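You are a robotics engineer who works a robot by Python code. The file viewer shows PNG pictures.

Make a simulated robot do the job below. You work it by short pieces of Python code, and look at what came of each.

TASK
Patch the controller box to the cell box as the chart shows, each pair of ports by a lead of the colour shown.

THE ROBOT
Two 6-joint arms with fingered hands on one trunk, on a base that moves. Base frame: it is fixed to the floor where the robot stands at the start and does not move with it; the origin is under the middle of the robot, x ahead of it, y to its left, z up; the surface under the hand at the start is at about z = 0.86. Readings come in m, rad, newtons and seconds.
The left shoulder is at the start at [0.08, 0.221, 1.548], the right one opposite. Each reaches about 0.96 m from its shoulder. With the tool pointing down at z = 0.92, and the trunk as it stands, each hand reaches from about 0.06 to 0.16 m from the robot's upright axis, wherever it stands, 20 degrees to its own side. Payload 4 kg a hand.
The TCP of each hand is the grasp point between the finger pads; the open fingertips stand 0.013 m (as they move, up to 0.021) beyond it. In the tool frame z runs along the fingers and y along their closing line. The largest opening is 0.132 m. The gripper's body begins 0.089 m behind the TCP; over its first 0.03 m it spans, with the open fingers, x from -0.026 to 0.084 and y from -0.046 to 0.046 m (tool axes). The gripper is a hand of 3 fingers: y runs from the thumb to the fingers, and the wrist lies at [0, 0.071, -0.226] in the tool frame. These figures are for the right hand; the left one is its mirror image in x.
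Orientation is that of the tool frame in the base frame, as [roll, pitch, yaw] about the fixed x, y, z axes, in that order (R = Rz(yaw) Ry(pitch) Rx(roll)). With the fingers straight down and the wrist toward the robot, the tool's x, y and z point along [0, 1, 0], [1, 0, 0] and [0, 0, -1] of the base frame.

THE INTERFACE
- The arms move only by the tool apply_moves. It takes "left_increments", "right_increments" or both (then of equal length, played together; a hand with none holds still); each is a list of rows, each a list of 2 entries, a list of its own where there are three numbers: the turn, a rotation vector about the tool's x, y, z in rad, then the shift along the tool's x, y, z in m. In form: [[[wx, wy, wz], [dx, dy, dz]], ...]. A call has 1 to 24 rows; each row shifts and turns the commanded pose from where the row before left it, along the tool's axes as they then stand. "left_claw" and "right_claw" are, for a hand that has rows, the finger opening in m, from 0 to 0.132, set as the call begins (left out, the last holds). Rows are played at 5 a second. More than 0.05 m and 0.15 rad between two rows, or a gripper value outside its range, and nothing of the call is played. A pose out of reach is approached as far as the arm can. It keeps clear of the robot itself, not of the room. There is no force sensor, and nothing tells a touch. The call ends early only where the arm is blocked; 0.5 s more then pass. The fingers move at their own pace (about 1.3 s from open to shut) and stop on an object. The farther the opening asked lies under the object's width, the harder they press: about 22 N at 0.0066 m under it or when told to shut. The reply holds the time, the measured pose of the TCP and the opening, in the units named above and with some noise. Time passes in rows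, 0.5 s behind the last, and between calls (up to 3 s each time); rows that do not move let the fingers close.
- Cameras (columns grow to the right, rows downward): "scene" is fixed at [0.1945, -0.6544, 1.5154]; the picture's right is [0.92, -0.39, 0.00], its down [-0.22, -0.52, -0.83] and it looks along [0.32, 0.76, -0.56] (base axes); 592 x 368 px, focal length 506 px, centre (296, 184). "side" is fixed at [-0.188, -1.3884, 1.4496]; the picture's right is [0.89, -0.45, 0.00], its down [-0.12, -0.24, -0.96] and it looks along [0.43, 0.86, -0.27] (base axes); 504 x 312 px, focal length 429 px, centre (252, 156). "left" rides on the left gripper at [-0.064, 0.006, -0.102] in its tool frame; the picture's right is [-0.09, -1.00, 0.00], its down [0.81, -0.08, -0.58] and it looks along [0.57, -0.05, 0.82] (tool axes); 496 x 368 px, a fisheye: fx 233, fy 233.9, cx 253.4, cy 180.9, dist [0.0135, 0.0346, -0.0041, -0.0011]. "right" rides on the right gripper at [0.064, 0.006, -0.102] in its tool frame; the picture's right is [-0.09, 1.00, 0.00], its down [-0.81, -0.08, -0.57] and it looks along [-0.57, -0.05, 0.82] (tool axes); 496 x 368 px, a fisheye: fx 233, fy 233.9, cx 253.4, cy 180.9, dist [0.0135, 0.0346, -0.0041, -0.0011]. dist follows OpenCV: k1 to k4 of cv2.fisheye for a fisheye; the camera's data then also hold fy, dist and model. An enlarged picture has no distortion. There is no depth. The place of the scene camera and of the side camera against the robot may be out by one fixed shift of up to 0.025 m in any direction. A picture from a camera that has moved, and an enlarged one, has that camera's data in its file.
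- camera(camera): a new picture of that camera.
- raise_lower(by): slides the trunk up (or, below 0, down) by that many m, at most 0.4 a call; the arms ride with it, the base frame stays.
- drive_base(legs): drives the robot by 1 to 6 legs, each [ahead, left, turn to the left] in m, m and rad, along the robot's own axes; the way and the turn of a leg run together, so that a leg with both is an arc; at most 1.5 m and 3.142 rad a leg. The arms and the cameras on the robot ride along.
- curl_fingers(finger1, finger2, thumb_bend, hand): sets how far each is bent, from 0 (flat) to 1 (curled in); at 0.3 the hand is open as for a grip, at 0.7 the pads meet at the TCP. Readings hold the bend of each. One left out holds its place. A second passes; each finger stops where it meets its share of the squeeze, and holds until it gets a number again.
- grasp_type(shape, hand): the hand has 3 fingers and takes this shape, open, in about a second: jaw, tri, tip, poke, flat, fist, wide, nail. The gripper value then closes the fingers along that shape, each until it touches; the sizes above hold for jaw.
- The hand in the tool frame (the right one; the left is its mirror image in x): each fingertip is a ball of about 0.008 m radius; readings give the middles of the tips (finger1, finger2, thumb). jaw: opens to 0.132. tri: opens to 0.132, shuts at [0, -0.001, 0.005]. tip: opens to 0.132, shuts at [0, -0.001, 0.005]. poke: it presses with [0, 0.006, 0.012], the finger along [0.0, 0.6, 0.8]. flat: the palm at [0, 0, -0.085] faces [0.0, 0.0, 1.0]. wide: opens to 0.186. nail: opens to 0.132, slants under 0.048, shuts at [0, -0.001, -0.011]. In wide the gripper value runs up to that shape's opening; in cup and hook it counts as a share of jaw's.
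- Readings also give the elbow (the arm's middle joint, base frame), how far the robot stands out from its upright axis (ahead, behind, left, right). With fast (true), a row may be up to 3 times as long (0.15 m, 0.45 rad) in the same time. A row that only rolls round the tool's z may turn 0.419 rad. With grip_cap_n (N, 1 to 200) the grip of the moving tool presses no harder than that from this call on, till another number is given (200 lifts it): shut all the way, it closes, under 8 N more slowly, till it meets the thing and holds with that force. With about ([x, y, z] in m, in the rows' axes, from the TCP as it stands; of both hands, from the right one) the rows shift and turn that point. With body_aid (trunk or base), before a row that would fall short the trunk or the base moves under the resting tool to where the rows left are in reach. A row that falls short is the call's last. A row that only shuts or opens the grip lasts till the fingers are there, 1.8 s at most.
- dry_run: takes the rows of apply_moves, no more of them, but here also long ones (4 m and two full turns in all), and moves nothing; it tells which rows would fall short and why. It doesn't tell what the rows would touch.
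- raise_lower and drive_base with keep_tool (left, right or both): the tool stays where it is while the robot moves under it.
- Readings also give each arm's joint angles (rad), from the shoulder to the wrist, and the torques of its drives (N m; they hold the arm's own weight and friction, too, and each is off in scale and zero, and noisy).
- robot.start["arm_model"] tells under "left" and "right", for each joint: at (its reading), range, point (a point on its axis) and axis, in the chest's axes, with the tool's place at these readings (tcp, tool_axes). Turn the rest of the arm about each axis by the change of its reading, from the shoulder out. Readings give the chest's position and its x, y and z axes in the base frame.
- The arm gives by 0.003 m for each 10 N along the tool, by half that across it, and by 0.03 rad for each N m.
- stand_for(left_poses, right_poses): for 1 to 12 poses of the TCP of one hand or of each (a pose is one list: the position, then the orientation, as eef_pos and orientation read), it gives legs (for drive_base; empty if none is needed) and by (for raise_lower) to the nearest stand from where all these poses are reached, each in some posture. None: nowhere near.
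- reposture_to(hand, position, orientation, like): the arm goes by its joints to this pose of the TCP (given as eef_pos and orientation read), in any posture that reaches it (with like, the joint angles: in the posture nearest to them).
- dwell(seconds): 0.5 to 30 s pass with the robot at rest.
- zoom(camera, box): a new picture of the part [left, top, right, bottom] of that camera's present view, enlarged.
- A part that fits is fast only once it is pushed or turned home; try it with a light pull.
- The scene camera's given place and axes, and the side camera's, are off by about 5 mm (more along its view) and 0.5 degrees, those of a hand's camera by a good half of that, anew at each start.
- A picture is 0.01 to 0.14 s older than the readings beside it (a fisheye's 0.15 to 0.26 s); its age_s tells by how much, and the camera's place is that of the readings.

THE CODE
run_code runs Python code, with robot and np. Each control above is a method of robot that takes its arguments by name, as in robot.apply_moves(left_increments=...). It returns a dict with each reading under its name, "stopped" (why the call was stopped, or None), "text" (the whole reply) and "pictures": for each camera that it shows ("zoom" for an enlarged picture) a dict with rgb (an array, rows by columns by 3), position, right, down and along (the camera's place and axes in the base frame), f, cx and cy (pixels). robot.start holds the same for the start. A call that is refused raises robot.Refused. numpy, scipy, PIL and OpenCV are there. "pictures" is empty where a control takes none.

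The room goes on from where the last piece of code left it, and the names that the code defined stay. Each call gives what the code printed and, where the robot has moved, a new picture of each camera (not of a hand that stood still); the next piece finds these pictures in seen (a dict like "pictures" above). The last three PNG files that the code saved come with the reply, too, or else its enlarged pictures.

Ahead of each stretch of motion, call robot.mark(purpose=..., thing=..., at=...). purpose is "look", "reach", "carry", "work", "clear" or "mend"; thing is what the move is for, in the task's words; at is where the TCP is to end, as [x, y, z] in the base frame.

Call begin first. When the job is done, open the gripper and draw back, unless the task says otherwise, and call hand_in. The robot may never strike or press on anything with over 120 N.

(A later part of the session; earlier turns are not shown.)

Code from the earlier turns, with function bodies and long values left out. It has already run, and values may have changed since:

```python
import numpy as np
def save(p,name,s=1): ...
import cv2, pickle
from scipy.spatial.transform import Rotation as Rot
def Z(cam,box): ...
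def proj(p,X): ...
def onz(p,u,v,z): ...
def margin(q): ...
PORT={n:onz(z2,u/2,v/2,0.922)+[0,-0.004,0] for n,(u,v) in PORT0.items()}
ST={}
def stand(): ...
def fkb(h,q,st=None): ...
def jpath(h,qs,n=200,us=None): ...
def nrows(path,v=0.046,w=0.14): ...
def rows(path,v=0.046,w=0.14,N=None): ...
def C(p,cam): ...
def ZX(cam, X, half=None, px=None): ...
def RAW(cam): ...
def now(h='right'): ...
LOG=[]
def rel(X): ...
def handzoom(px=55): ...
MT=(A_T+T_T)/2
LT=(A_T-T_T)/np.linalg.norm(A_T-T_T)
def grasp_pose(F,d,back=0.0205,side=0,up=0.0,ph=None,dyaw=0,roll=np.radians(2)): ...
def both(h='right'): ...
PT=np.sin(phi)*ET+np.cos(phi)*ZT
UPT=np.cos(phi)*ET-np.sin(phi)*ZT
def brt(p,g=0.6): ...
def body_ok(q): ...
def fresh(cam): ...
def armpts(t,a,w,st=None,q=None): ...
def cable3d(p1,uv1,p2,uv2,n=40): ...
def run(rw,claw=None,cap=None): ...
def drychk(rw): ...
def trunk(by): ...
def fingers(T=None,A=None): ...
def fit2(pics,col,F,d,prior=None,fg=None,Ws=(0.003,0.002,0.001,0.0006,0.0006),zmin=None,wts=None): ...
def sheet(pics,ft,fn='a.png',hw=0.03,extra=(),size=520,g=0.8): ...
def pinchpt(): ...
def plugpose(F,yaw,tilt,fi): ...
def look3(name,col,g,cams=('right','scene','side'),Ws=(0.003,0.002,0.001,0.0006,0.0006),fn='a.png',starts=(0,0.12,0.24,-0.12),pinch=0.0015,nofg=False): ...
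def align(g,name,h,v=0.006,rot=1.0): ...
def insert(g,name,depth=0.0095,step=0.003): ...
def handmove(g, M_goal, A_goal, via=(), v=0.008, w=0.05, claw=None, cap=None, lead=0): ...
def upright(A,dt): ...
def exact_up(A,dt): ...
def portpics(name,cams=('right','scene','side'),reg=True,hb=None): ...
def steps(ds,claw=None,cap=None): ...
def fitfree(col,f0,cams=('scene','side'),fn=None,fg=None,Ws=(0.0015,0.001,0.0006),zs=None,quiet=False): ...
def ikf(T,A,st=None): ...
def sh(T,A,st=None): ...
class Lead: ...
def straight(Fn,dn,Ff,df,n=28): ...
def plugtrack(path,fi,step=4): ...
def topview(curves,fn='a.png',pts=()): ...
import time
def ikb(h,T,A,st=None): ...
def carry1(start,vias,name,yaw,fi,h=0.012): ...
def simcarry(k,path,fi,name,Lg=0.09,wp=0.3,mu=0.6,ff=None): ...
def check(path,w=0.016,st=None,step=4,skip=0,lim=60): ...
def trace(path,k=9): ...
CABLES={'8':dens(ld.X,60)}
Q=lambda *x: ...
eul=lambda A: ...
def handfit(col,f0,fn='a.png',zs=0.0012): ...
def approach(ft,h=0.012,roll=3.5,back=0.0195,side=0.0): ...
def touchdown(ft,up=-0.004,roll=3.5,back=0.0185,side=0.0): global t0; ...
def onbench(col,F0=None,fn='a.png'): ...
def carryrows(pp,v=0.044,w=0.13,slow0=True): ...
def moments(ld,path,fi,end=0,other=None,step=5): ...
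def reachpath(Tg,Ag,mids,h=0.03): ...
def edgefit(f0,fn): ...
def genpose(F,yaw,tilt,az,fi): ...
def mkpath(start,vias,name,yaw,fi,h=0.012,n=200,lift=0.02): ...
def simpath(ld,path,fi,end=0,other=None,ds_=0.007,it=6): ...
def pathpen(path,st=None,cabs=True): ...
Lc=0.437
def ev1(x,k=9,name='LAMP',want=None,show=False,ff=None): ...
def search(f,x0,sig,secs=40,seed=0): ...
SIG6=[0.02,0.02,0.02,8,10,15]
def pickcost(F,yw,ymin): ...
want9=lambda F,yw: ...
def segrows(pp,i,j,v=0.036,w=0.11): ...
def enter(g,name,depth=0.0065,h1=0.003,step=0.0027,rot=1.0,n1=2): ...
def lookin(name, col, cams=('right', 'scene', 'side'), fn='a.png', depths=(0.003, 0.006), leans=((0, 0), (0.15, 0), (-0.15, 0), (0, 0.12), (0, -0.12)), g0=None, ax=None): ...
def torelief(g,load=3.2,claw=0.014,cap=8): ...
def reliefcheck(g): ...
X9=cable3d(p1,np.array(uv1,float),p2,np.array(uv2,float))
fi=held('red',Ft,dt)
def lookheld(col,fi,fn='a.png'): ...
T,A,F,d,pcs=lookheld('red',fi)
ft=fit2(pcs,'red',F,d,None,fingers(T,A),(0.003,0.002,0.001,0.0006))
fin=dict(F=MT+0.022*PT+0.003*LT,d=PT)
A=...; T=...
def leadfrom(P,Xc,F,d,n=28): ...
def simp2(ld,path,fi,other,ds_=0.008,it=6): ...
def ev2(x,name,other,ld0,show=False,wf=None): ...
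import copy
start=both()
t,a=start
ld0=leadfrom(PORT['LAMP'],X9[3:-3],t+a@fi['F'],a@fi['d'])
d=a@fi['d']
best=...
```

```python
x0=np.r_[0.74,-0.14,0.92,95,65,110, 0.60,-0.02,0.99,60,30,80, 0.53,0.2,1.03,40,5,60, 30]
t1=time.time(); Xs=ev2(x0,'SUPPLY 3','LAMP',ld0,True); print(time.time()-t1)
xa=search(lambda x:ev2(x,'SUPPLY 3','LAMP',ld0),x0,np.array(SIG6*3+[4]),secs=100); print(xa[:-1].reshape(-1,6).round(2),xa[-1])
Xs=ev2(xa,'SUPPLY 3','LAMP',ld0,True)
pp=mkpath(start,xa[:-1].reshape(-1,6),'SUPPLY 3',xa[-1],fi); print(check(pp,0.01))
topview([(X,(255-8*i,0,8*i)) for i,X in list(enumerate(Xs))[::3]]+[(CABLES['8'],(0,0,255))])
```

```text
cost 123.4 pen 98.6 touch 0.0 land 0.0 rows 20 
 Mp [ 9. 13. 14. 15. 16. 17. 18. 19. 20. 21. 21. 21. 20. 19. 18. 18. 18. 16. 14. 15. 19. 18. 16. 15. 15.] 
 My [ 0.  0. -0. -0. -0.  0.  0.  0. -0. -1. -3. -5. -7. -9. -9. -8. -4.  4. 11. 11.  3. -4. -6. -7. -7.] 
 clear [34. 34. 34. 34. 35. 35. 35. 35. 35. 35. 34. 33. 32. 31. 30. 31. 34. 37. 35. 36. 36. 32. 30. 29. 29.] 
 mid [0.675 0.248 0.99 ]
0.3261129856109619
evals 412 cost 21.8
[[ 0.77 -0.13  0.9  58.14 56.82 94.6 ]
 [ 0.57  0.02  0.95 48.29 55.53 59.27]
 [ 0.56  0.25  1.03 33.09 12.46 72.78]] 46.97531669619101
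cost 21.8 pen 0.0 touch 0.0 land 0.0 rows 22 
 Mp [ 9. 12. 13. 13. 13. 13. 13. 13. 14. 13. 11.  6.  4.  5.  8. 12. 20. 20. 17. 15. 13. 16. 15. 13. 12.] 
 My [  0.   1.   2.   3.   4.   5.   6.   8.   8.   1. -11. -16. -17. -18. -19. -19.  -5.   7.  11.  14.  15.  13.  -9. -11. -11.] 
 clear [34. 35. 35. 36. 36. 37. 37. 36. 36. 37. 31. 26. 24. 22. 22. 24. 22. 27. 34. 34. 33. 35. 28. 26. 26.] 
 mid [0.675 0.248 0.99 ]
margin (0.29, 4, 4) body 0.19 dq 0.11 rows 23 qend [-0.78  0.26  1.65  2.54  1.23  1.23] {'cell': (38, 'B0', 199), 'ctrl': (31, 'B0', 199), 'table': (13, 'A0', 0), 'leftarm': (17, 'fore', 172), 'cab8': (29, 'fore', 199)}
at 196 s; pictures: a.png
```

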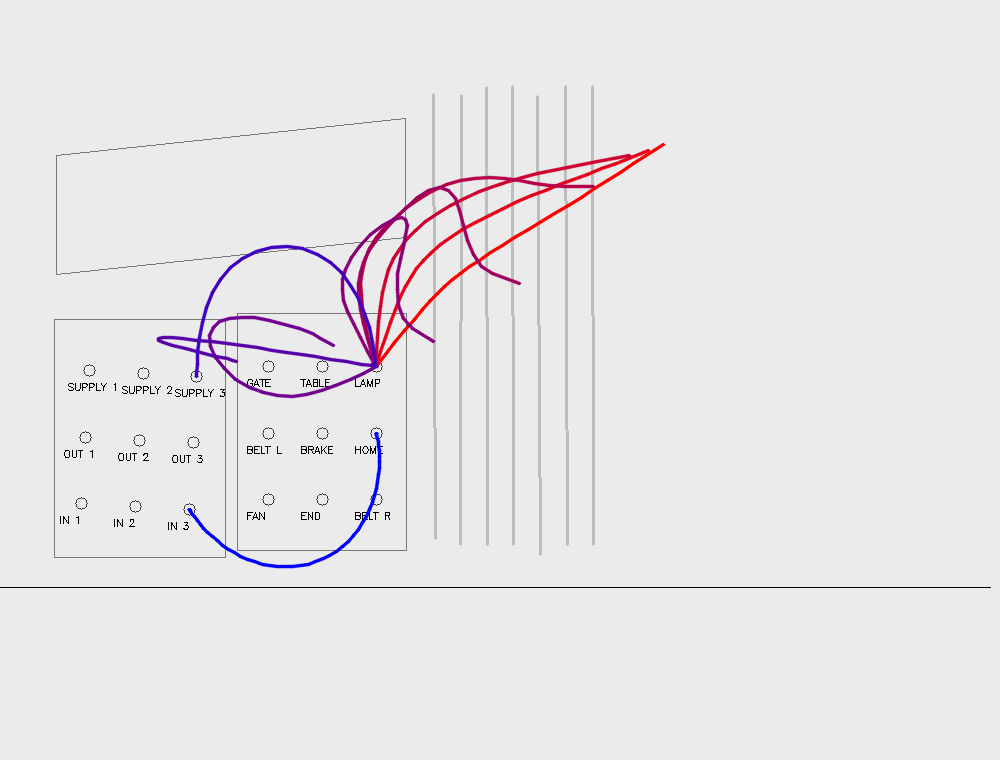

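```python
xb=search(lambda x:ev2(x,'SUPPLY 3','LAMP',ld0),xa,np.array(SIG6*3+[4]),secs=100,seed=3); print(xb[:-1].reshape(-1,6).round(2),xb[-1])
Xs=ev2(xb,'SUPPLY 3','LAMP',ld0,True)
x1=np.r_[0.72,-0.15,0.92,70,50,100, 0.50,0.0,0.99,40,20,40, 0.50,0.22,1.02,30,15,-20, 30]
xc=search(lambda x:ev2(x,'SUPPLY 3','LAMP',ld0),x1,np.array(SIG6*3+[4]),secs=120,seed=4); print(xc[:-1].reshape(-1,6).round(2),xc[-1])
Xs2=ev2(xc,'SUPPLY 3','LAMP',ld0,True)
topview([(X,(255-8*i,0,8*i)) for i,X in list(enumerate(Xs))[::2]]+[(CABLES['8'],(0,0,255))],'a.png')
topview([(X,(255-8*i,0,8*i)) for i,X in list(enumerate(Xs2))[::2]]+[(CABLES['8'],(0,0,255))],'b.png')
```

```text
evals 419 cost 21.5
[[ 0.78 -0.15  0.9  58.14 59.52 89.81]
 [ 0.57  0.02  0.95 48.29 55.06 62.24]
 [ 0.56  0.25  1.03 30.23 15.98 72.78]] 45.7045398438426
cost 21.5 pen 0.0 touch 0.0 land 0.0 rows 22 
 Mp [ 9. 12. 13. 13. 13. 13. 13. 13. 13. 15. 14.  9.  3.  3.  8. 15. 19. 19. 15. 13. 12. 16. 16. 13. 13.] 
 My [  0.   1.   2.   3.   4.   5.   7.   8.   8.  -1. -11. -17. -18. -18. -19. -19.  -6.   9.  13.  16.  17.  13.  -8. -10. -11.] 
 clear [34. 35. 35. 36. 37. 37. 37. 36. 36. 36. 30. 25. 21. 19. 21. 22. 16. 25. 34. 32. 32. 35. 29. 27. 26.] 
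 mid [0.675 0.248 0.99 ]
evals 448 cost 21.9
[[ 0.78 -0.24  0.89 61.85 72.28 90.53]
 [ 0.49 -0.01  1.03 31.66 17.94 48.51]
 [ 0.52  0.16  1.02 40.42 -4.26 -5.95]] 38.730149794168966
cost 21.9 pen 0.0 touch 0.0 land 0.0 rows 23 
 Mp [ 9. 11. 10.  9.  7.  5.  4.  9. 13. 16. 18. 20. 20. 19. 16. 12.  7.  2. -2. -2. -1.  3. 15. 14. 14.] 
 My [  0.   1.   3.   5.   7.  11.  13.  10.   8.   7.   5.   3.  -1.  -6. -11. -14. -15. -15. -12.  -7.  -3.  -3.  -8.  -9.  -9.] 
 clear [34. 35. 36. 36. 35. 33. 32. 34. 36. 37. 38. 37. 35. 32. 29. 27. 23. 14.  6.  7.  7. 25. 29. 28. 28.] 
 mid [0.675 0.248 0.99 ]
at 196 s; pictures: a.png, b.png
```

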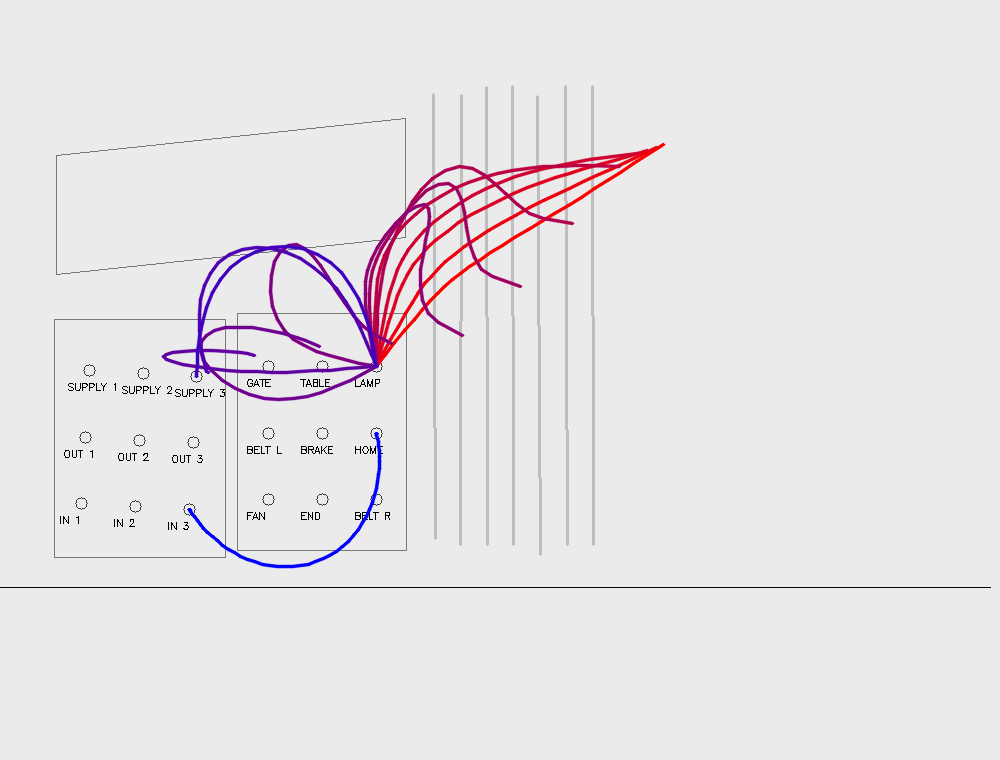

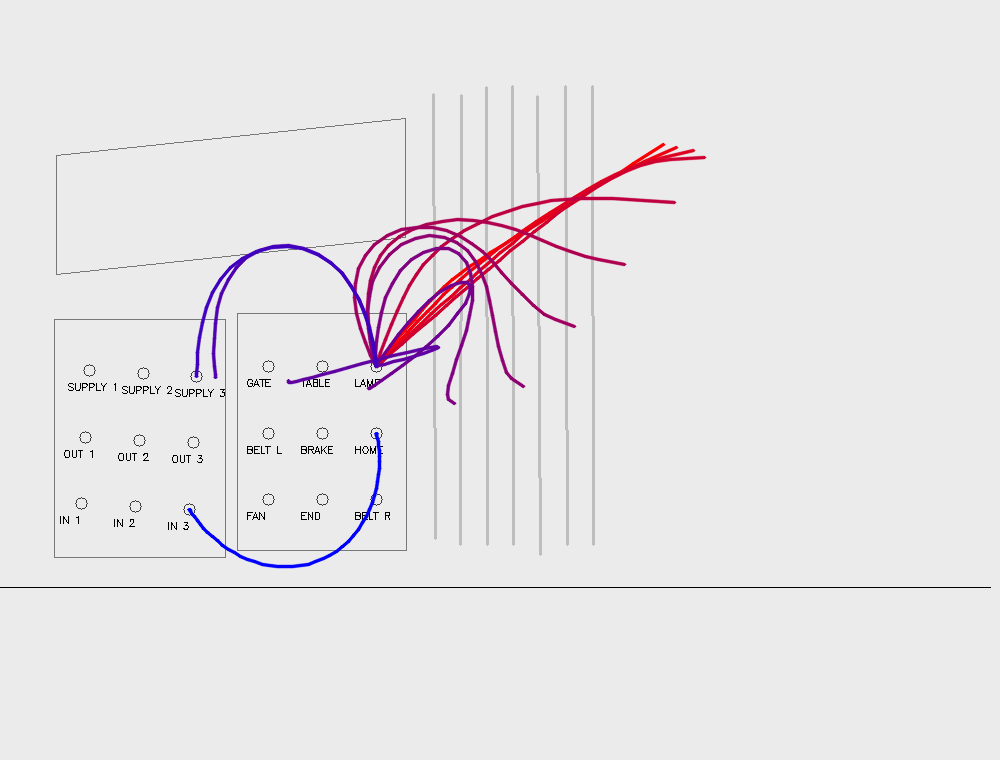

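```python
def selfclear(Xs):
    o=[]
    for X in Xs:
        d=(X[-1]-X[-2])/0.039; Pp=np.r_[np.linspace(X[-1]+0.0135*d,X[-2],7),X[-3:-7:-1]]; Y=X[:-11]; Y=np.r_[Y,(Y[1:]+Y[:-1])/2]; o.append(np.linalg.norm(Pp[:,None]-Y[None],axis=2).min()*1e3)
    return np.array(o)
Xa=ev2(xa,'SUPPLY 3','LAMP',ld0,True); print(selfclear(Xa).round(0)); print(selfclear(Xs).round(0)); print(selfclear(Xs2).round(0))
print(np.array([X[-1] for X in Xa]).round(3))
```

```text
cost 21.8 pen 0.0 touch 0.0 land 0.0 rows 22 
 Mp [ 9. 12. 13. 13. 13. 13. 13. 13. 14. 13. 11.  6.  4.  5.  8. 12. 20. 20. 17. 15. 13. 16. 15. 13. 12.] 
 My [  0.   1.   2.   3.   4.   5.   6.   8.   8.   1. -11. -16. -17. -18. -19. -19.  -5.   7.  11.  14.  15.  13.  -9. -11. -11.] 
 clear [34. 35. 35. 36. 36. 37. 37. 36. 36. 37. 31. 26. 24. 22. 22. 24. 22. 27. 34. 34. 33. 35. 28. 26. 26.] 
 mid [0.675 0.248 0.99 ]
[103. 103. 103. 103. 103. 103. 103. 104. 104. 101.  93.  88.  87.  90.  80.  55.  41.  24.  38.  41.  36.  36.  99. 100. 101.]
[103. 103. 103. 103. 103. 103. 103. 103. 103.  99.  91.  86.  86.  90.  67.  37.  33.  27.  44.  42.  36.  35.  99. 100. 101.]
[103. 103. 103. 104. 104. 104. 104. 104. 104. 104. 104. 104. 104. 103. 102. 101. 100.  62.  39.  62. 100. 100. 100. 100. 101.]
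[[ 0.789 -0.187  0.879]
 [ 0.787 -0.183  0.894]
 [ 0.785 -0.177  0.898]
 [ 0.783 -0.171  0.898]
 [ 0.781 -0.164  0.898]
 [ 0.779 -0.157  0.897]
 [ 0.778 -0.149  0.897]
 [ 0.776 -0.142  0.897]
 [ 0.767 -0.13   0.899]
 [ 0.743 -0.109  0.905]
 [ 0.708 -0.082  0.914]
 [ 0.671 -0.055  0.924]
 [ 0.635 -0.027  0.934]
 [ 0.601  0.001  0.944]
 [ 0.579  0.033  0.954]
 [ 0.571  0.068  0.966]
 [ 0.569  0.105  0.979]
 [ 0.568  0.142  0.992]
 [ 0.566  0.179  1.006]
 [ 0.565  0.216  1.019]
 [ 0.56   0.252  1.021]
 [ 0.549  0.287  1.006]
 [ 0.538  0.316  0.98 ]
 [ 0.532  0.331  0.946]
 [ 0.532  0.331  0.92 ]]
at 196 s; pictures: none, as the robot has not moved
```

```python
pp=mkpath(start,xa[:-1].reshape(-1,6),'SUPPLY 3',xa[-1],fi); rw=segrows(pp,0,199,v=0.044,w=0.135); print(len(rw))
if len(rw)>24:
    Ts=np.array([t for t,_ in pp]); s=np.cumsum(np.linalg.norm(np.diff(Ts,axis=0),axis=1))
    vv=np.minimum(np.interp(s[-1]-s,[0,0.03,0.07],[0.016,0.028,0.047]),np.interp(s,[0,0.04],[0.02,0.047])); rw=rows(pp,vv,0.145); print(len(rw))
print(max(np.linalg.norm(r[1]) for r in rw),max(np.linalg.norm(r[0]) for r in rw))
```

```text
26
24
0.046002532020455275 0.14192270513253527
at 196 s; pictures: none, as the robot has not moved
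```

```python
if drychk(rw):
    run(rw); print(ST['right_bend'],rel(ST['right_fingertips']).tolist(),ST['right_gripper_width'])
    g=look3('SUPPLY 3','red',fi)
```

```text
[0.66, 0.65, 0.7] [[10.28, 5.13, 20.65], [3.68, 14.55, -1.32], [4.96, -5.64, 1.54]] 0.0066
right 6 discs [ 1.6 -1.3 -0.5  1.9  1.5  2.4] rms 0.43
scores [np.float32(4.6), np.float32(4.9), np.float32(4.4), np.float32(3.4)]
SUPPLY 3 tip-port [-0.55 -4.36  7.88] lean deg [-0.2  2.2] [(3, 4), (3, 9), (5, 9)] sd [0.26 0.6  0.59] | in hand [24.54  0.66 -1.21] [ 2.  -3.6] pinch over face 20.1 off [4.5 0.1] hand-read [-2.  -0.1 -0.9]
at 202 s; pictures: scene, right, side, a.png
```

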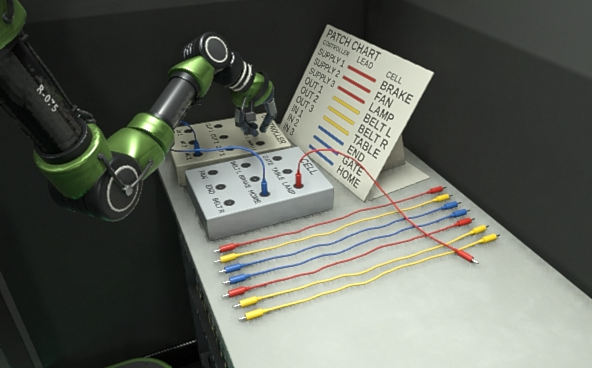

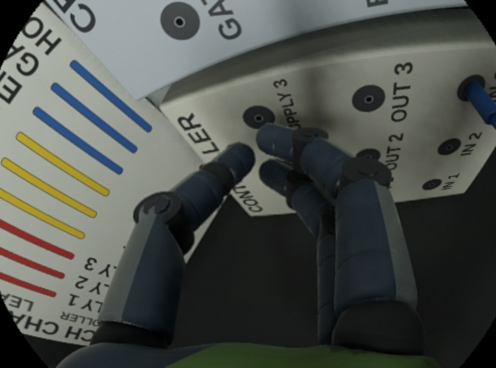

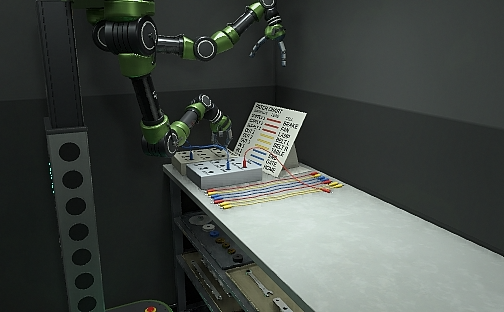

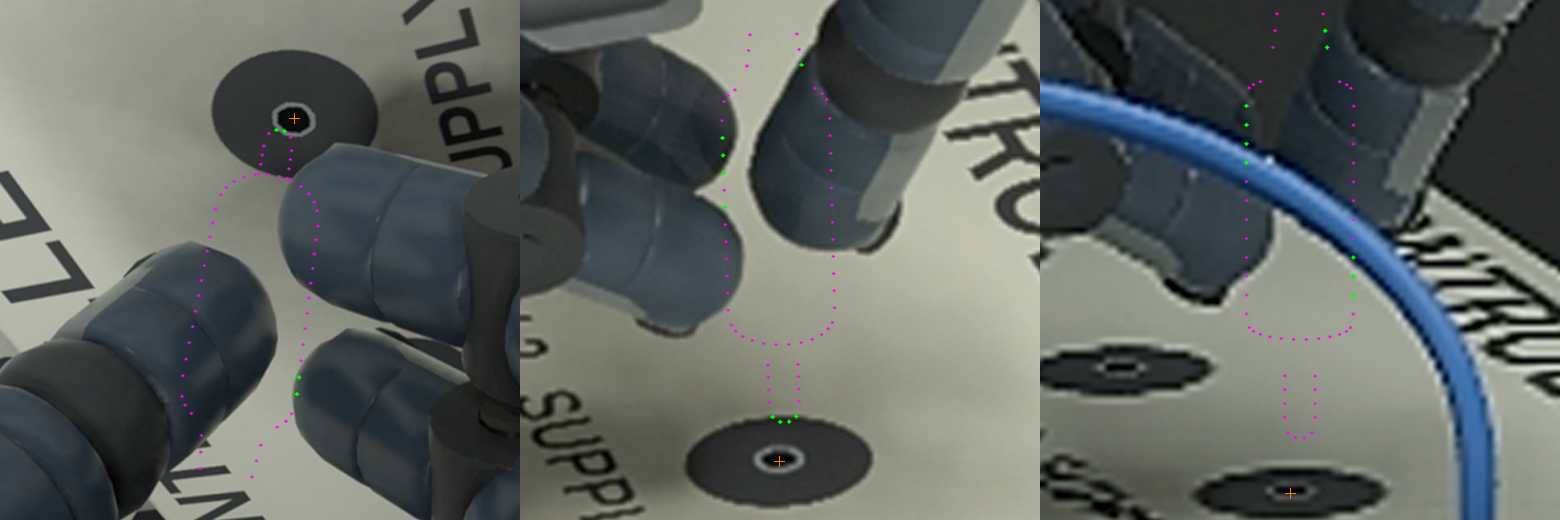

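```python
print(len(LOG), LOG[-1].keys())
print(LOG[-1]['text'][:1500])
for i,r in enumerate(LOG):
    try:
        t=np.array(r['right_fingertips']); s=np.linalg.norm(t[1]-t[2])*1e3; tm=r.get('time',r.get('time_s'))
        print(i,tm,np.round(r['right_eef_pos'],3).tolist(),r['right_bend'],'sep %.2f'%s,'A',rel(t[1]).round(1).tolist(),'T',rel(t[2]).round(1).tolist())
    except Exception as e: print(i,'err',e)
```

```text
1 A [0.5, 17.2, 1.3] T [-1.4, -18.0, -0.5]
10 30.9 [0.844, -0.158, 0.877] [0.66, 0.65, 0.65] sep 32.31 A [0.5, 17.2, 1.3] T [-0.9, -15.0, -0.4]
11 31.8 [0.846, -0.158, 0.877] [0.7, 0.68, 0.69] sep 25.64 A [0.4, 13.9, 0.4] T [0.4, -11.7, 1.8]
12 33.0 [0.843, -0.158, 0.888] [0.7, 0.68, 0.69] sep 25.88 A [0.4, 13.9, 0.4] T [-0.1, -12.0, 1.2]
13 37.8 [0.843, -0.158, 0.889] [0.68, 0.68, 0.68] sep 24.58 A [-0.6, 12.6, -0.0] T [0.0, -12.0, 1.2]
14 41.3 [0.6, -0.06, 0.966] [0.67, 0.68, 0.68] sep 24.58 A [-0.6, 12.6, -0.0] T [0.0, -12.0, 1.2]
15 53.2 [0.248, -0.168, 0.856] [0.61, 0.61, 0.61] sep 47.18 A [1.4, 23.5, 4.3] T [-1.2, -22.8, -4.4]
16 54.4 [0.264, -0.172, 0.833] [0.64, 0.63, 0.63] sep 39.48 A [0.9, 19.9, 2.0] T [-0.2, -19.4, -1.7]
17 55.0 [0.264, -0.173, 0.83] [0.63, 0.63, 0.63] sep 40.41 A [0.9, 19.9, 2.0] T [-1.1, -20.2, -2.6]
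18 56.4 [0.264, -0.173, 0.83] [0.63, 0.65, 0.74] sep 23.15 A [2.4, 16.2, -0.0] T [-0.5, -6.1, 5.6]
19 59.7 [0.39, -0.421, 1.054] [0.63, 0.65, 0.77] sep 21.17 A [2.4, 16.2, -0.0] T [-2.1, -3.7, 5.9]
20 63.6 [0.468, 0.122, 0.971] [0.63, 0.65, 0.77] sep 21.04 A [2.4, 16.2, -0.0] T [-2.1, -3.2, 6.8]
21 64.9 [0.472, 0.122, 0.954] [0.63, 0.65, 0.77] sep 21.04 A [2.4, 16.2, -0.0] T [-2.1, -3.2, 6.8]
22 66.8 [0.471, 0.12, 0.948] [0.63, 0.65, 0.78] sep 21.31 A [2.4, 16.2, -0.0] T [-2.7, -3.2, 7.1]
23 68.0 [0.472, 0.122, 0.942] [0.63, 0.65, 0.79] sep 20.91 A [2.4, 16.2, -0.0] T [-2.2, -2.6, 8.0]
24 70.1 [0.473, 0.124, 0.937] [0.63, 0.7, 0.71] sep 18.62 A [-0.5, 10.2, -1.7] T [1.2, -7.9, 2.1]
25 73.4 [0.467, 0.128, 0.949] [0.61, 0.61, 0.61] sep 49.00 A [1.3, 24.2, 4.4] T [-1.3, -23.8, -4.7]
26 73.9 [0.469, 0.128, 0.95] [0.61, 0.61, 0.61] sep 49.00 A [1.3, 24.2, 4.4] T [-1.3, -23.8, -4.7]
27 75.8 [0.472, 0.127, 0.949] [0.73, 0.68, 0.71] sep 20.82 A [-0.2, 14.5, 0.4] T [0.3, -6.0, 4.0]
28 78.0 [0.471, 0.127, 0.948] [0.74, 0.68, 0.72] sep 19.66 A [-1.3, 13.8, 0.5] T [-0.3, -5.5, 4.3]
29 78.8 [0.473, 0.126, 0.946] [0.74, 0.68, 0.72] sep 18.76 A [-1.3, 13.8, 0.5] T [-0.7, -4.4, 5.2]
30 79.7 [0.475, 0.125, 0.942] [0.74, 0.69, 0.73] sep 18.13 A [-2.1, 13.2, -0.3] T [-1.6, -3.8, 5.8]
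31 80.1 [0.474, 0.124, 0.941] [0.74, 0.71, 0.74] sep 14.93 A [-2.4, 10.4, -0.6] T [-0.5, -2.6, 6.5]
32 81.1 [0.474, 0.123, 0.942] [0.73, 0.71, 0.74] sep 14.93 A [-2.4, 10.4, -0.6] T [-0.5, -2.6, 6.5]
33 85.5 [0.6, -0.048, 1.054] [0.61, 0.61, 0.6] sep 48.10 A [1.1, 23.9, 4.5] T [-1.9, -23.2, -4.6]
34 90.6 [0.637, -0.159, 0.979] [0.65, 0.65, 0.65] sep 34.96 A [0.1, 17.4, 1.7] T [-0.1, -17.4, -1.3]
35 92.1 [0.638, -0.159, 0.899] [0.65, 0.65, 0.65] sep 34.96 A [0.1, 17.4, 1.7] T [-0.1, -17.4, -1.3]
36 93.5 [0.64, -0.156, 0.876] [0.65, 0.65, 0.65] sep 34.69 A [0.1, 17.4, 1.7] T [-1.0, -17.2, -0.5]
37 95.1 [0.64, -0.156, 0.876] [0.65, 0.66, 0.7] sep 25.87 A [0.0, 14.4, 0.0] T [2.4, -11.3, 0.6]
38 96.4 [0.638, -0.155, 0.891] [0.65, 0.65, 0.7] sep 26.53 A [3.1, 15.8, -0.5] T [4.9, -10.6, -0.6]
39 100.1 [0.524, 0.196, 1.104] [0.65, 0.65, 0.7] sep 26.53 A [3.1, 15.8, -0.5] T [4.9, -10.6, -0.6]
40 102.9 [0.393, 0.341, 0.975] [0.65, 0.65, 0.7] sep 26.53 A [3.1, 15.8, -0.5] T [4.9, -10.6, -0.6]
41 104.0 [0.396, 0.342, 0.968] [0.65, 0.65, 0.7] sep 24.95 A [3.1, 15.8, -0.5] T [5.2, -9.0, 0.8]
42 106.2 [0.393, 0.34, 0.955] [0.65, 0.68, 0.7] sep 20.87 A [1.6, 12.5, -1.4] T [6.4, -7.8, 0.1]
43 108.0 [0.38, 0.344, 0.969] [0.65, 0.65, 0.65] sep 35.41 A [0.6, 17.4, 1.1] T [-0.4, -18.0, -1.2]
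44 110.2 [0.391, 0.341, 0.97] [0.72, 0.73, 0.74] sep 12.53 A [-3.8, 3.5, -3.7] T [-1.1, -3.3, 6.5]
45 112.8 [0.383, 0.35, 0.983] [0.72, 0.73, 0.72] sep 12.69 A [-3.4, 2.1, -4.6] T [-0.8, -2.6, 6.9]
46 113.7 [0.377, 0.358, 0.977] [0.72, 0.73, 0.72] sep 12.69 A [-3.4, 2.1, -4.6] T [-0.8, -2.6, 6.9]
47 115.4 [0.38, 0.352, 0.97] [0.73, 0.74, 0.73] sep 12.75 A [-3.9, 1.5, -5.4] T [-0.5, -1.4, 6.6]
48 116.7 [0.383, 0.35, 0.965] [0.73, 0.77, 0.73] sep 14.13 A [-7.3, -3.7, -5.1] T [-1.3, -1.1, 7.5]
49 117.6 [0.382, 0.35, 0.959] [0.73, 0.77, 0.73] sep 16.28 A [-8.2, -4.2, -6.2] T [0.2, -0.8, 7.2]
50 118.7 [0.38, 0.35, 0.961] [0.73, 0.77, 0.72] sep 14.32 A [-7.0, -3.9, -5.2] T [-1.5, -1.5, 7.8]
51 121.0 [0.419, 0.337, 1.016] [0.62, 0.62, 0.62] sep 45.39 A [1.3, 22.2, 3.2] T [-1.6, -22.5, -3.9]
52 122.4 [0.42, 0.337, 1.091] [0.62, 0.62, 0.62] sep 45.39 A [1.3, 22.2, 3.2] T [-1.6, -22.5, -3.9]
53 126.5 [0.739, 0.079, 1.152] [0.66, 0.67, 0.67] sep 32.59 A [0.3, 15.8, 0.4] T [0.0, -16.8, -0.4]
54 130.2 [0.362, -0.242, 0.936] [0.66, 0.67, 0.67] sep 32.59 A [0.3, 15.8, 0.4] T [0.0, -16.8, -0.4]
55 131.6 [0.361, -0.239, 0.888] [0.66, 0.67, 0.67] sep 32.59 A [0.3, 15.8, 0.4] T [0.0, -16.8, -0.4]
56 132.8 [0.363, -0.239, 0.874] [0.66, 0.67, 0.66] sep 31.30 A [0.3, 15.8, 0.4] T [0.5, -15.5, 0.2]
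57 134.3 [0.364, -0.24, 0.876] [0.66, 0.66, 0.7] sep 24.29 A [2.1, 15.6, 0.3] T [2.7, -8.6, 2.0]
58 135.5 [0.364, -0.238, 0.893] [0.66, 0.63, 0.7] sep 23.93 A [5.6, 17.2, -0.8] T [4.9, -6.6, 1.7]
59 140.6 [0.539, 0.123, 0.971] [0.66, 0.66, 0.7] sep 17.66 A [3.5, 13.0, -2.6] T [4.6, -3.8, 2.7]
60 144.8 [0.302, -0.275, 0.907] [0.67, 0.66, 0.66] sep 29.87 A [1.0, 14.2, 0.6] T [-0.6, -15.6, 0.0]
61 145.7 [0.307, -0.272, 0.889] [0.67, 0.66, 0.66] sep 29.87 A [1.0, 14.2, 0.6] T [-0.6, -15.6, 0.0]
62 147.3 [0.306, -0.272, 0.876] [0.67, 0.66, 0.66] sep 27.91 A [1.0, 14.2, 0.6] T [-0.8, -13.6, 0.9]
63 148.2 [0.305, -0.271, 0.877] [0.67, 0.71, 0.66] sep 24.51 A [-1.7, 9.1, -1.3] T [-0.4, -15.4, -1.0]
64 150.6 [0.429, -0.132, 0.942] [0.67, 0.74, 0.66] sep 21.57 A [-4.8, 4.0, -2.6] T [0.2, -17.0, -1.6]
65 152.9 [0.31, -0.277, 0.898] [0.67, 0.67, 0.66] sep 30.97 A [-0.5, 15.9, 0.1] T [0.2, -15.0, -0.5]
66 154.7 [0.307, -0.278, 0.876] [0.67, 0.66, 0.67] sep 29.88 A [0.8, 15.5, 0.2] T [0.1, -14.3, -0.0]
67 156.2 [0.309, -0.277, 0.874] [0.67, 0.64, 0.7] sep 24.54 A [2.6, 17.6, 0.3] T [2.8, -6.9, 1.3]
68 158.8 [0.308, -0.278, 0.887] [0.67, 0.6, 0.31] sep 25.24 A [6.2, 22.0, 1.4] T [7.0, -3.2, 2.6]
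69 159.8 [0.32, -0.277, 0.876] [0.67, 0.59, 0.3] sep 25.54 A [7.9, 24.2, 1.4] T [6.6, -1.2, 3.8]
70 160.7 [0.32, -0.277, 0.876] [0.63, 0.58, 0.7] sep 34.66 A [6.2, 26.7, 3.0] T [6.5, -7.9, 0.3]
71 162.7 [0.316, -0.276, 0.876] [0.67, 0.66, 0.67] sep 29.76 A [0.9, 15.2, 0.4] T [-0.5, -14.5, 0.0]
72 164.2 [0.317, -0.276, 0.876] [0.67, 0.67, 0.7] sep 24.92 A [0.8, 14.9, -1.1] T [3.2, -9.8, 1.1]
73 165.6 [0.316, -0.276, 0.89] [0.67, 0.65, 0.7] sep 23.75 A [1.1, 15.7, -0.6] T [4.1, -7.8, 0.7]
74 168.1 [0.428, -0.122, 0.934] [0.67, 0.66, 0.7] sep 23.75 A [1.1, 15.7, -0.6] T [4.1, -7.8, 0.7]
75 171.9 [0.539, 0.124, 0.97] [0.67, 0.66, 0.7] sep 23.75 A [1.1, 15.7, -0.6] T [4.1, -7.8, 0.7]
76 173.9 [0.537, 0.122, 0.955] [0.67, 0.66, 0.7] sep 22.11 A [1.1, 14.1, -0.5] T [4.1, -7.8, 0.7]
77 174.6 [0.537, 0.123, 0.952] [0.67, 0.66, 0.7] sep 22.11 A [1.1, 14.1, -0.5] T [4.1, -7.8, 0.7]
78 176.0 [0.539, 0.126, 0.965] [0.66, 0.66, 0.66] sep 32.78 A [0.7, 16.4, 1.1] T [0.1, -16.3, -1.1]
79 178.1 [0.539, 0.126, 0.966] [0.66, 0.68, 0.74] sep 19.02 A [0.8, 13.4, -0.4] T [0.3, -4.9, 4.8]
80 179.9 [0.541, 0.127, 0.96] [0.66, 0.71, 0.7] sep 20.68 A [-1.5, 9.4, -1.2] T [0.9, -10.8, 2.2]
81 181.8 [0.539, 0.127, 0.957] [0.66, 0.7, 0.73] sep 18.06 A [-2.2, 10.0, -1.6] T [0.2, -6.9, 4.3]
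82 183.8 [0.542, 0.124, 0.959] [0.66, 0.68, 0.73] sep 18.75 A [0.4, 13.0, -1.3] T [0.1, -4.8, 4.7]
83 188.8 [0.783, -0.164, 0.972] [0.66, 0.66, 0.66] sep 32.39 A [-0.6, 16.2, 1.2] T [-0.3, -16.1, -0.6]
84 190.3 [0.783, -0.165, 0.912] [0.66, 0.66, 0.66] sep 32.39 A [-0.6, 16.2, 1.2] T [-0.3, -16.1, -0.6]
85 191.9 [0.782, -0.166, 0.889] [0.66, 0.66, 0.66] sep 32.39 A [-0.6, 16.2, 1.2] T [-0.3, -16.1, -0.6]
86 193.4 [0.784, -0.166, 0.875] [0.66, 0.66, 0.66] sep 31.28 A [-0.6, 16.2, 1.2] T [0.4, -15.0, -0.4]
87 194.9 [0.784, -0.165, 0.875] [0.66, 0.65, 0.7] sep 25.74 A [2.4, 15.9, -0.8] T [3.1, -9.8, 0.6]
88 196.3 [0.78, -0.163, 0.889] [0.66, 0.63, 0.7] sep 26.51 A [4.9, 19.4, 0.1] T [5.3, -7.1, 1.2]
89 202.4 [0.53, 0.319, 0.969] [0.66, 0.65, 0.7] sep 20.43 A [3.7, 14.6, -1.3] T [5.0, -5.6, 1.5]
at 202 s; pictures: none, as the robot has not moved
```

```python
p=C(fresh('scene'),'scene')
F0=onz(p,471,259,0.866); T0=onz(p,458,251,0.866); d0=(F0-T0)/np.linalg.norm(F0-T0); print(F0,d0)
f9=fitfree('red',dict(F=F0,d=d0),fn='c.png')
p1=C(Z('scene',[280,130,510,290]),'scene'); p2=C(Z('side',[230,130,350,210]),'side')
save(np.hstack([brt(p1,0.8)['rgb'],cv2.resize(brt(p2,0.8)['rgb'],(594,368))]),'a.png')
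T,A=both(); ims=[]
for cam in ('scene','side'):
    uv=proj(C(RAW(cam),cam),T+[0,0,0.01])[0]; hw=22 if cam=='scene' else 15
    ims.append(cv2.resize(brt(Z(cam,[uv[0]-hw*1.6,uv[1]-hw,uv[0]+hw*1.6,uv[1]+hw]),0.6)['rgb'],(888,552),interpolation=cv2.INTER_CUBIC))
save(np.hstack(ims),'b.png')
```

```text
[ 0.7707 -0.149   0.866 ] [ 0.2659 -0.964   0.    ]
('scene', 'side') F [ 0.7706 -0.1462  0.8669] yaw -72.5 dz -0.002 [(41, 58), (45, 57)]
at 202 s; pictures: c.png, a.png, b.png
```

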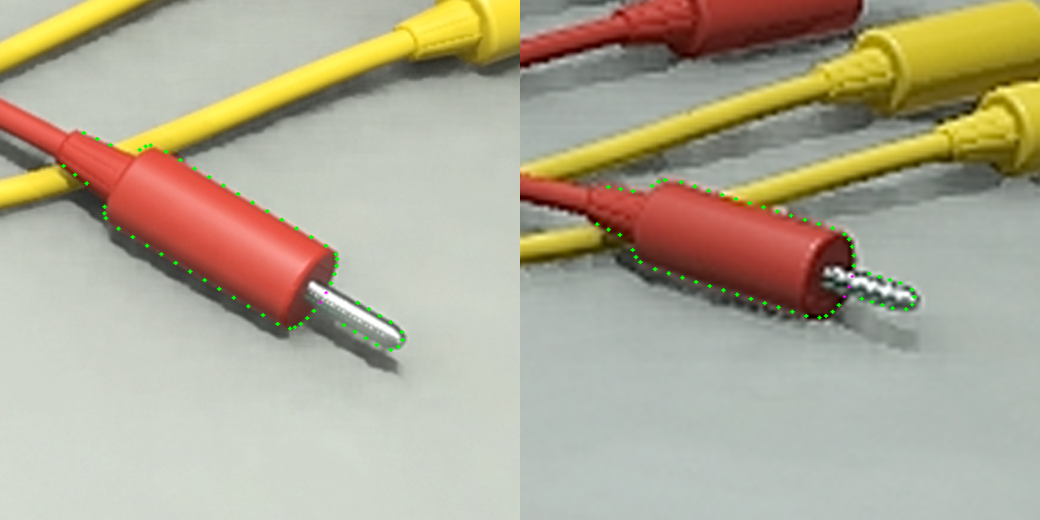

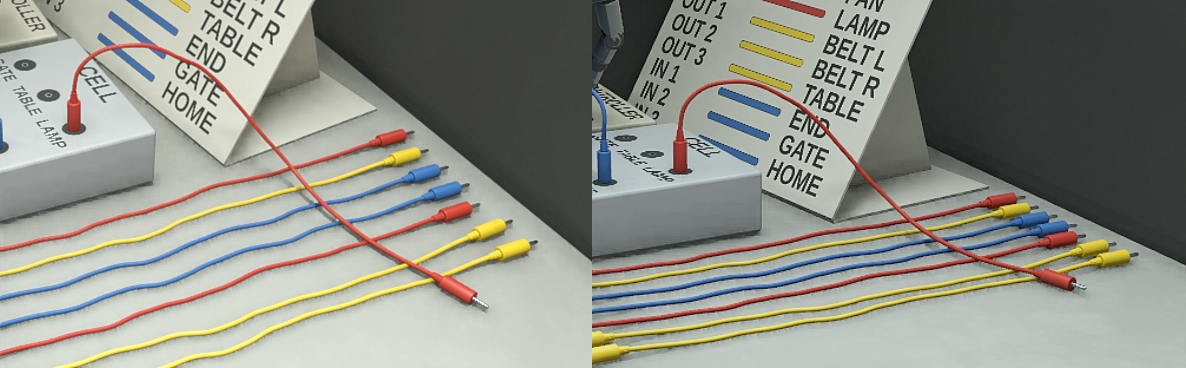

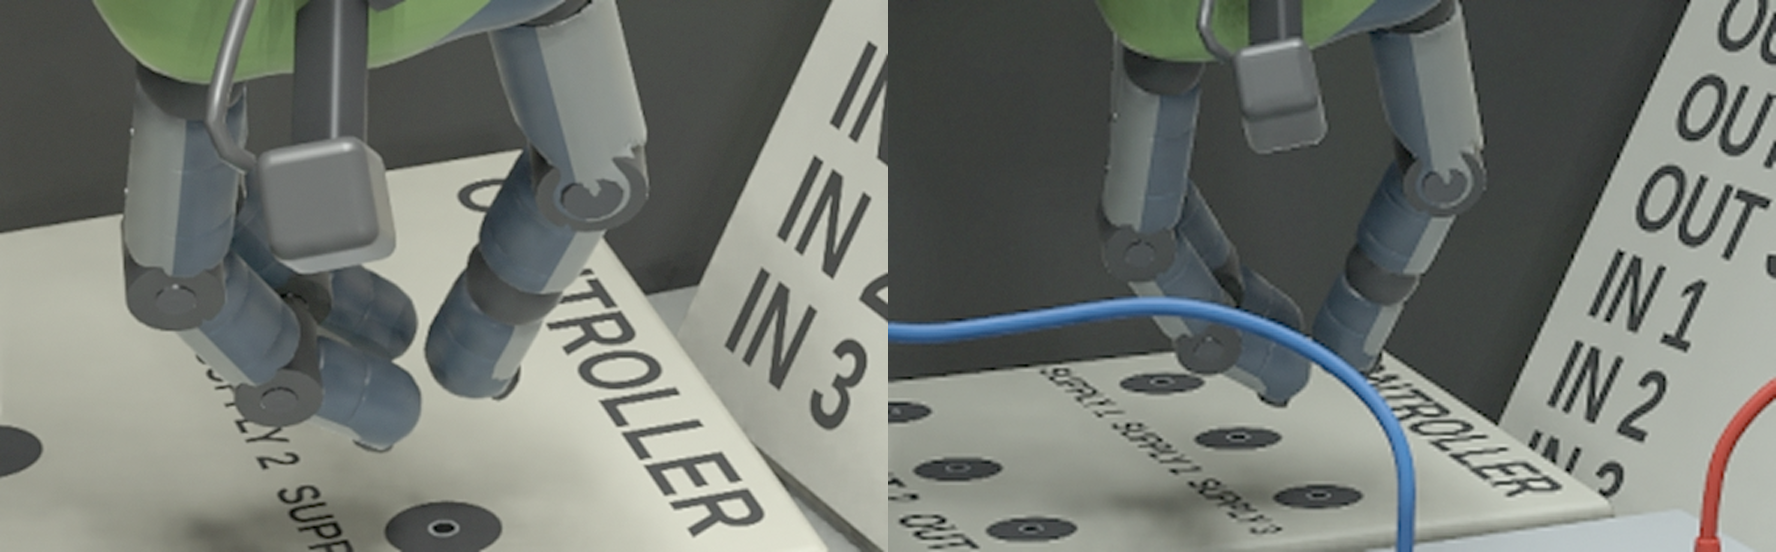

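```python
uv1=[(74,100),(78,72),(98,52),(130,45),(165,50),(205,68),(240,104),(270,142),(300,180),(335,215),(375,244),(410,264),(436,279)]
uv2=np.array([(681,140),(683,112),(700,89),(735,82),(770,88),(805,108),(840,142),(875,182),(910,218),(950,245),(1000,265),(1032,273)],float); uv2=(uv2-[592,0])*[504/594,312/368]
X9=cable3d(p1,np.array(uv1,float),p2,uv2); print(X9[::3].round(3), np.linalg.norm(np.diff(X9,axis=0),axis=1).sum())
X7=np.array([onz(p1,*u,0.8618) for u in [(165,366),(230,350),(300,318),(380,295),(430,279),(460,268),(482,257)]]); X7=np.c_[[np.interp(np.linspace(0,6,120),np.arange(7),X7[:,k]) for k in range(3)]].T
X6=np.array([onz(p1,*u,0.8618) for u in [(150,340),(220,325),(300,296),(380,274),(430,253),(460,240)]]); X6=np.c_[[np.interp(np.linspace(0,5,120),np.arange(6),X6[:,k]) for k in range(3)]].T
print(X7[::20].round(3))
for dy in (0,5):
  for ph in (25,30,35):
    for back in (0.015,0.018):
        T,A=grasp_pose(f9['F'],f9['d'],back=back,dyaw=np.radians(dy),ph=np.radians(ph),roll=np.radians(2)); P,R,N=armpts(T,A,0.012); D=np.linalg.norm(P[:,None]-X9[None,:-6],axis=2)-R[:,None]; i,j=np.unravel_index(D.argmin(),D.shape)
        Pf,Rf=fingers(T,A); D7=np.linalg.norm(Pf[:,None]-np.r_[X7,X6][None],axis=2).min(1)-Rf-0.00175
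        print(dy,ph,back,sh(T,A),'| up',sh(T+[0,0,0.03],A),'cable %.0f'%(D.min()*1e3),N[i],'c7 %.1f'%(D7.min()*1e3),D7.argmin(),'table %.1f'%((Pf[:,2]-Rf-0.86).min()*1e3),(Pf[:,2]-Rf).argmin())
```

```text
[[ 0.529  0.099  0.973]
 [ 0.551  0.132  0.985]
 [ 0.579  0.128  0.998]
 [ 0.61   0.116  0.997]
 [ 0.643  0.111  0.981]
 [ 0.669  0.101  0.959]
 [ 0.685  0.081  0.936]
 [ 0.699  0.061  0.913]
 [ 0.712  0.039  0.891]
 [ 0.718  0.006  0.881]
 [ 0.729 -0.022  0.87 ]
 [ 0.738 -0.054  0.867]
 [ 0.749 -0.084  0.866]
 [ 0.754 -0.119  0.872]] 0.48457255843955926
[[ 0.513 -0.11   0.862]
 [ 0.567 -0.114  0.862]
 [ 0.636 -0.106  0.862]
 [ 0.71  -0.108  0.862]
 [ 0.759 -0.109  0.862]
 [ 0.791 -0.107  0.862]]
0 25 0.015 None | up [ 0.4814  2.0824  0.625  -0.2004] m0.13 b0.37 cable 14 ball c7 -0.7 57 table -1.9 24
0 25 0.018 None | up [ 0.4885  2.0851  0.6308 -0.2014] m0.14 b0.37 cable 12 wrist c7 -0.9 56 table -1.9 24
0 30 0.015 None | up [ 0.6199  2.313   0.6471 -0.3942] m0.27 b0.36 cable 25 ball c7 0.8 57 table -2.2 24
0 30 0.018 None | up [ 0.6254  2.3124  0.6524 -0.3918] m0.28 b0.36 cable 24 ball c7 0.1 56 table -2.2 24
0 35 0.015 [ 0.4509  2.3445  0.5485 -0.344 ] m0.10 b0.38 | up [ 0.7073  2.5035  0.6766 -0.5377] m0.36 b0.36 cable 35 ball c7 2.3 57 table -2.5 24
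0 35 0.018 [ 0.4613  2.3468  0.5553 -0.3445] m0.11 b0.38 | up [ 0.7126  2.5013  0.6814 -0.5335] m0.36 b0.35 cable 35 ball c7 1.1 56 table -2.5 24
5 25 0.015 [ 0.313   1.8959  0.4869 -0.0346] m-0.04 b0.38 | up [ 0.6729  2.2254  0.5931 -0.417 ] m0.32 b0.34 cable 13 ball c7 -0.8 57 table -1.9 24
5 25 0.018 [ 0.3313  1.9119  0.4943 -0.0499] m-0.02 b0.38 | up [ 0.6774  2.2246  0.5983 -0.4143] m0.33 b0.34 cable 12 ball c7 -1.4 56 table -1.9 24
5 30 0.015 [ 0.5294  2.2643  0.5132 -0.3777] m0.18 b0.36 | up [ 0.7581  2.4369  0.6222 -0.5819] m0.41 b0.34 cable 24 ball c7 0.7 57 table -2.2 24
5 30 0.018 [ 0.5367  2.2653  0.5191 -0.3766] m0.19 b0.36 | up [ 0.7626  2.4343  0.6269 -0.5774] m0.41 b0.34 cable 23 ball c7 -0.4 56 table -2.2 24
5 35 0.015 [ 0.6303  2.513   0.5486 -0.5837] m0.28 b0.35 | up [ 0.8181  2.6187  0.6611 -0.7118] m0.24 b0.34 cable 35 ball c7 1.7 56 table -2.5 24
5 35 0.018 [ 0.6367  2.5108  0.5538 -0.5793] m0.29 b0.35 | up [ 0.8227  2.6151  0.6653 -0.7062] m0.25 b0.34 cable 34 ball c7 0.7 56 table -2.5 24
at 202 s; pictures: none, as the robot has not moved
```

```python
P=PORT['LAMP']; CABLES['9']=np.r_[[P+[0,0,0.04]],X9[3:-4]]
T,A=both()
Tg,Ag=grasp_pose(f9['F'],f9['d'],back=0.016,dyaw=np.radians(2),ph=np.radians(32),roll=np.radians(2.5))
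st=stand()[:3]+(1.42,); print(sh(Tg,Ag,st))
q1=ikb('right',T+[0,-0.01,0.05],A); qe=ikb('right',Tg+[0,0,0.04],Ag,st)
qm=0.5*(q1+qe); t,a,_,_=fkb('right',qm); print(t); qm=ikb('right',np.r_[t[:2],1.065],a)
path=jpath('right',[q1,qm,qe],n=240); print(check(path,0.014,skip=6)); trace(path,9)
```

```text
[ 0.6661  2.4002  0.6163 -0.4771] m0.32 b0.35
[0.6747 0.1059 0.9505]
margin (0.24, 100, 4) body 0.20 dq 0.05 rows 16 qend [-0.12  0.59  0.89  2.53  0.74 -0.64] {'cell': (57, 'B0', 8), 'ctrl': (54, 'B0', 8), 'face': (44, 'T2', 148), 'leftarm': (45, 'wrist', 52), 'cab8': (42, 'fore', 8)}
0 [0.53  0.319 0.969] z [ 0.24  0.31 -0.92] W [0.41 0.27 1.17] [-0.78  0.25  1.66  2.54  1.22  1.23]
29 [0.548 0.299 1.026] z [ 0.24  0.28 -0.93] W [0.43 0.26 1.22] [-0.73  0.3   1.76  2.58  1.32  1.05]
59 [0.595 0.247 1.046] z [ 0.24  0.08 -0.97] W [0.47 0.24 1.25] [-0.64  0.39  1.71  2.6   1.32  0.71]
89 [0.647 0.17  1.062] z [ 0.23 -0.18 -0.96] W [0.53 0.21 1.26] [-0.52  0.47  1.63  2.62  1.3   0.33]
119 [0.682 0.095 1.063] z [ 0.19 -0.39 -0.9 ] W [0.57 0.17 1.26] [-0.43  0.52  1.53  2.62  1.28  0.04]
149 [0.711 0.03  1.051] z [ 0.17 -0.55 -0.82] W [0.6  0.13 1.23] [-0.34  0.55  1.41  2.61  1.22 -0.18]
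179 [ 0.74  -0.03   1.029] z [ 0.18 -0.67 -0.72] W [0.63 0.1  1.2 ] [-0.26  0.57  1.26  2.59  1.09 -0.37]
209 [ 0.762 -0.084  0.992] z [ 0.22 -0.76 -0.61] W [0.65 0.06 1.15] [-0.19  0.59  1.08  2.56  0.93 -0.53]
239 [ 0.767 -0.13   0.937] z [ 0.27 -0.81 -0.53] W [0.65 0.02 1.08] [-0.12  0.59  0.89  2.53  0.74 -0.64]
at 202 s; pictures: none, as the robot has not moved
```

```python
rw=rows(path,0.046,0.14)
if drychk(rw):
    robot.mark(purpose='mend',thing='slipped plug of the red lead',at=(Tg+[0,0,0.015]).round(3).tolist())
    run(rw,claw=0.013,cap=5); trunk(-0.024); print(stand(),ST['right_eef_pos'],Tg)
    fh=handfit('red',f9)
```

```text
(0.0055, 0.1644, 0.002, 1.4189) [0.7641, -0.1297, 0.912] [ 0.7674 -0.1295  0.8758]
plug [ 0.7706 -0.1428  0.8659] yaw -70.3 [(27, 37)] rel [ 18.3   -2.79 -37.22]
at 207 s; pictures: scene, right, left, side, a.png
```

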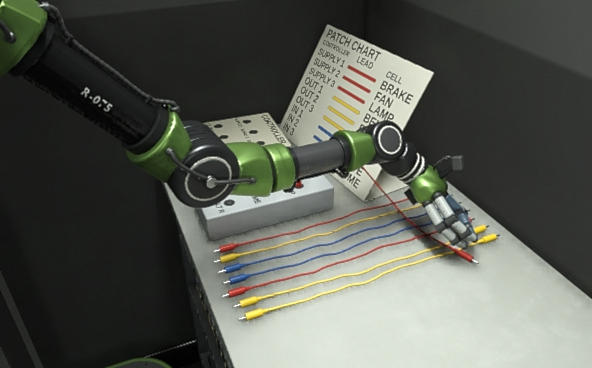

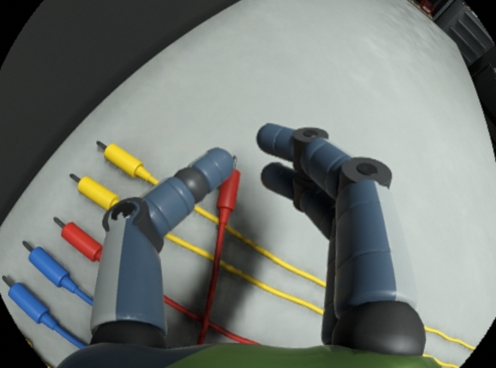

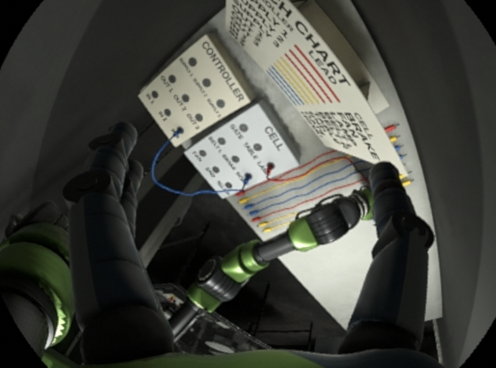

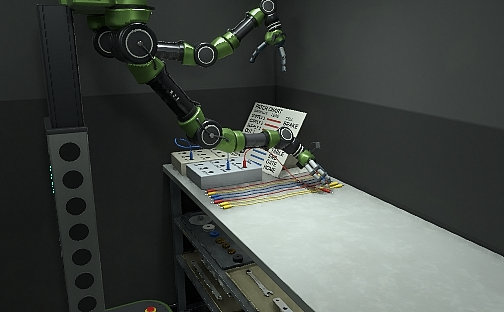

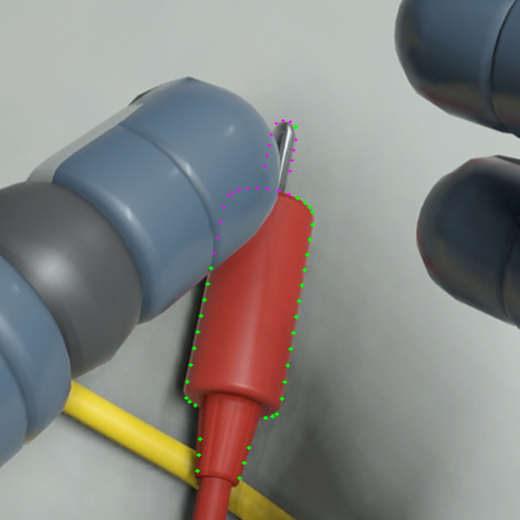

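```python
phi=np.radians(31)
approach(fh,roll=2.5,back=0.0165); fh=handfit('red',fh)
```

```text
plug [ 0.7718 -0.1423  0.8657] yaw -70.5 [(45, 57)] rel [ 18.05   1.61 -12.34]
at 209 s; pictures: scene, right, side, a.png
```

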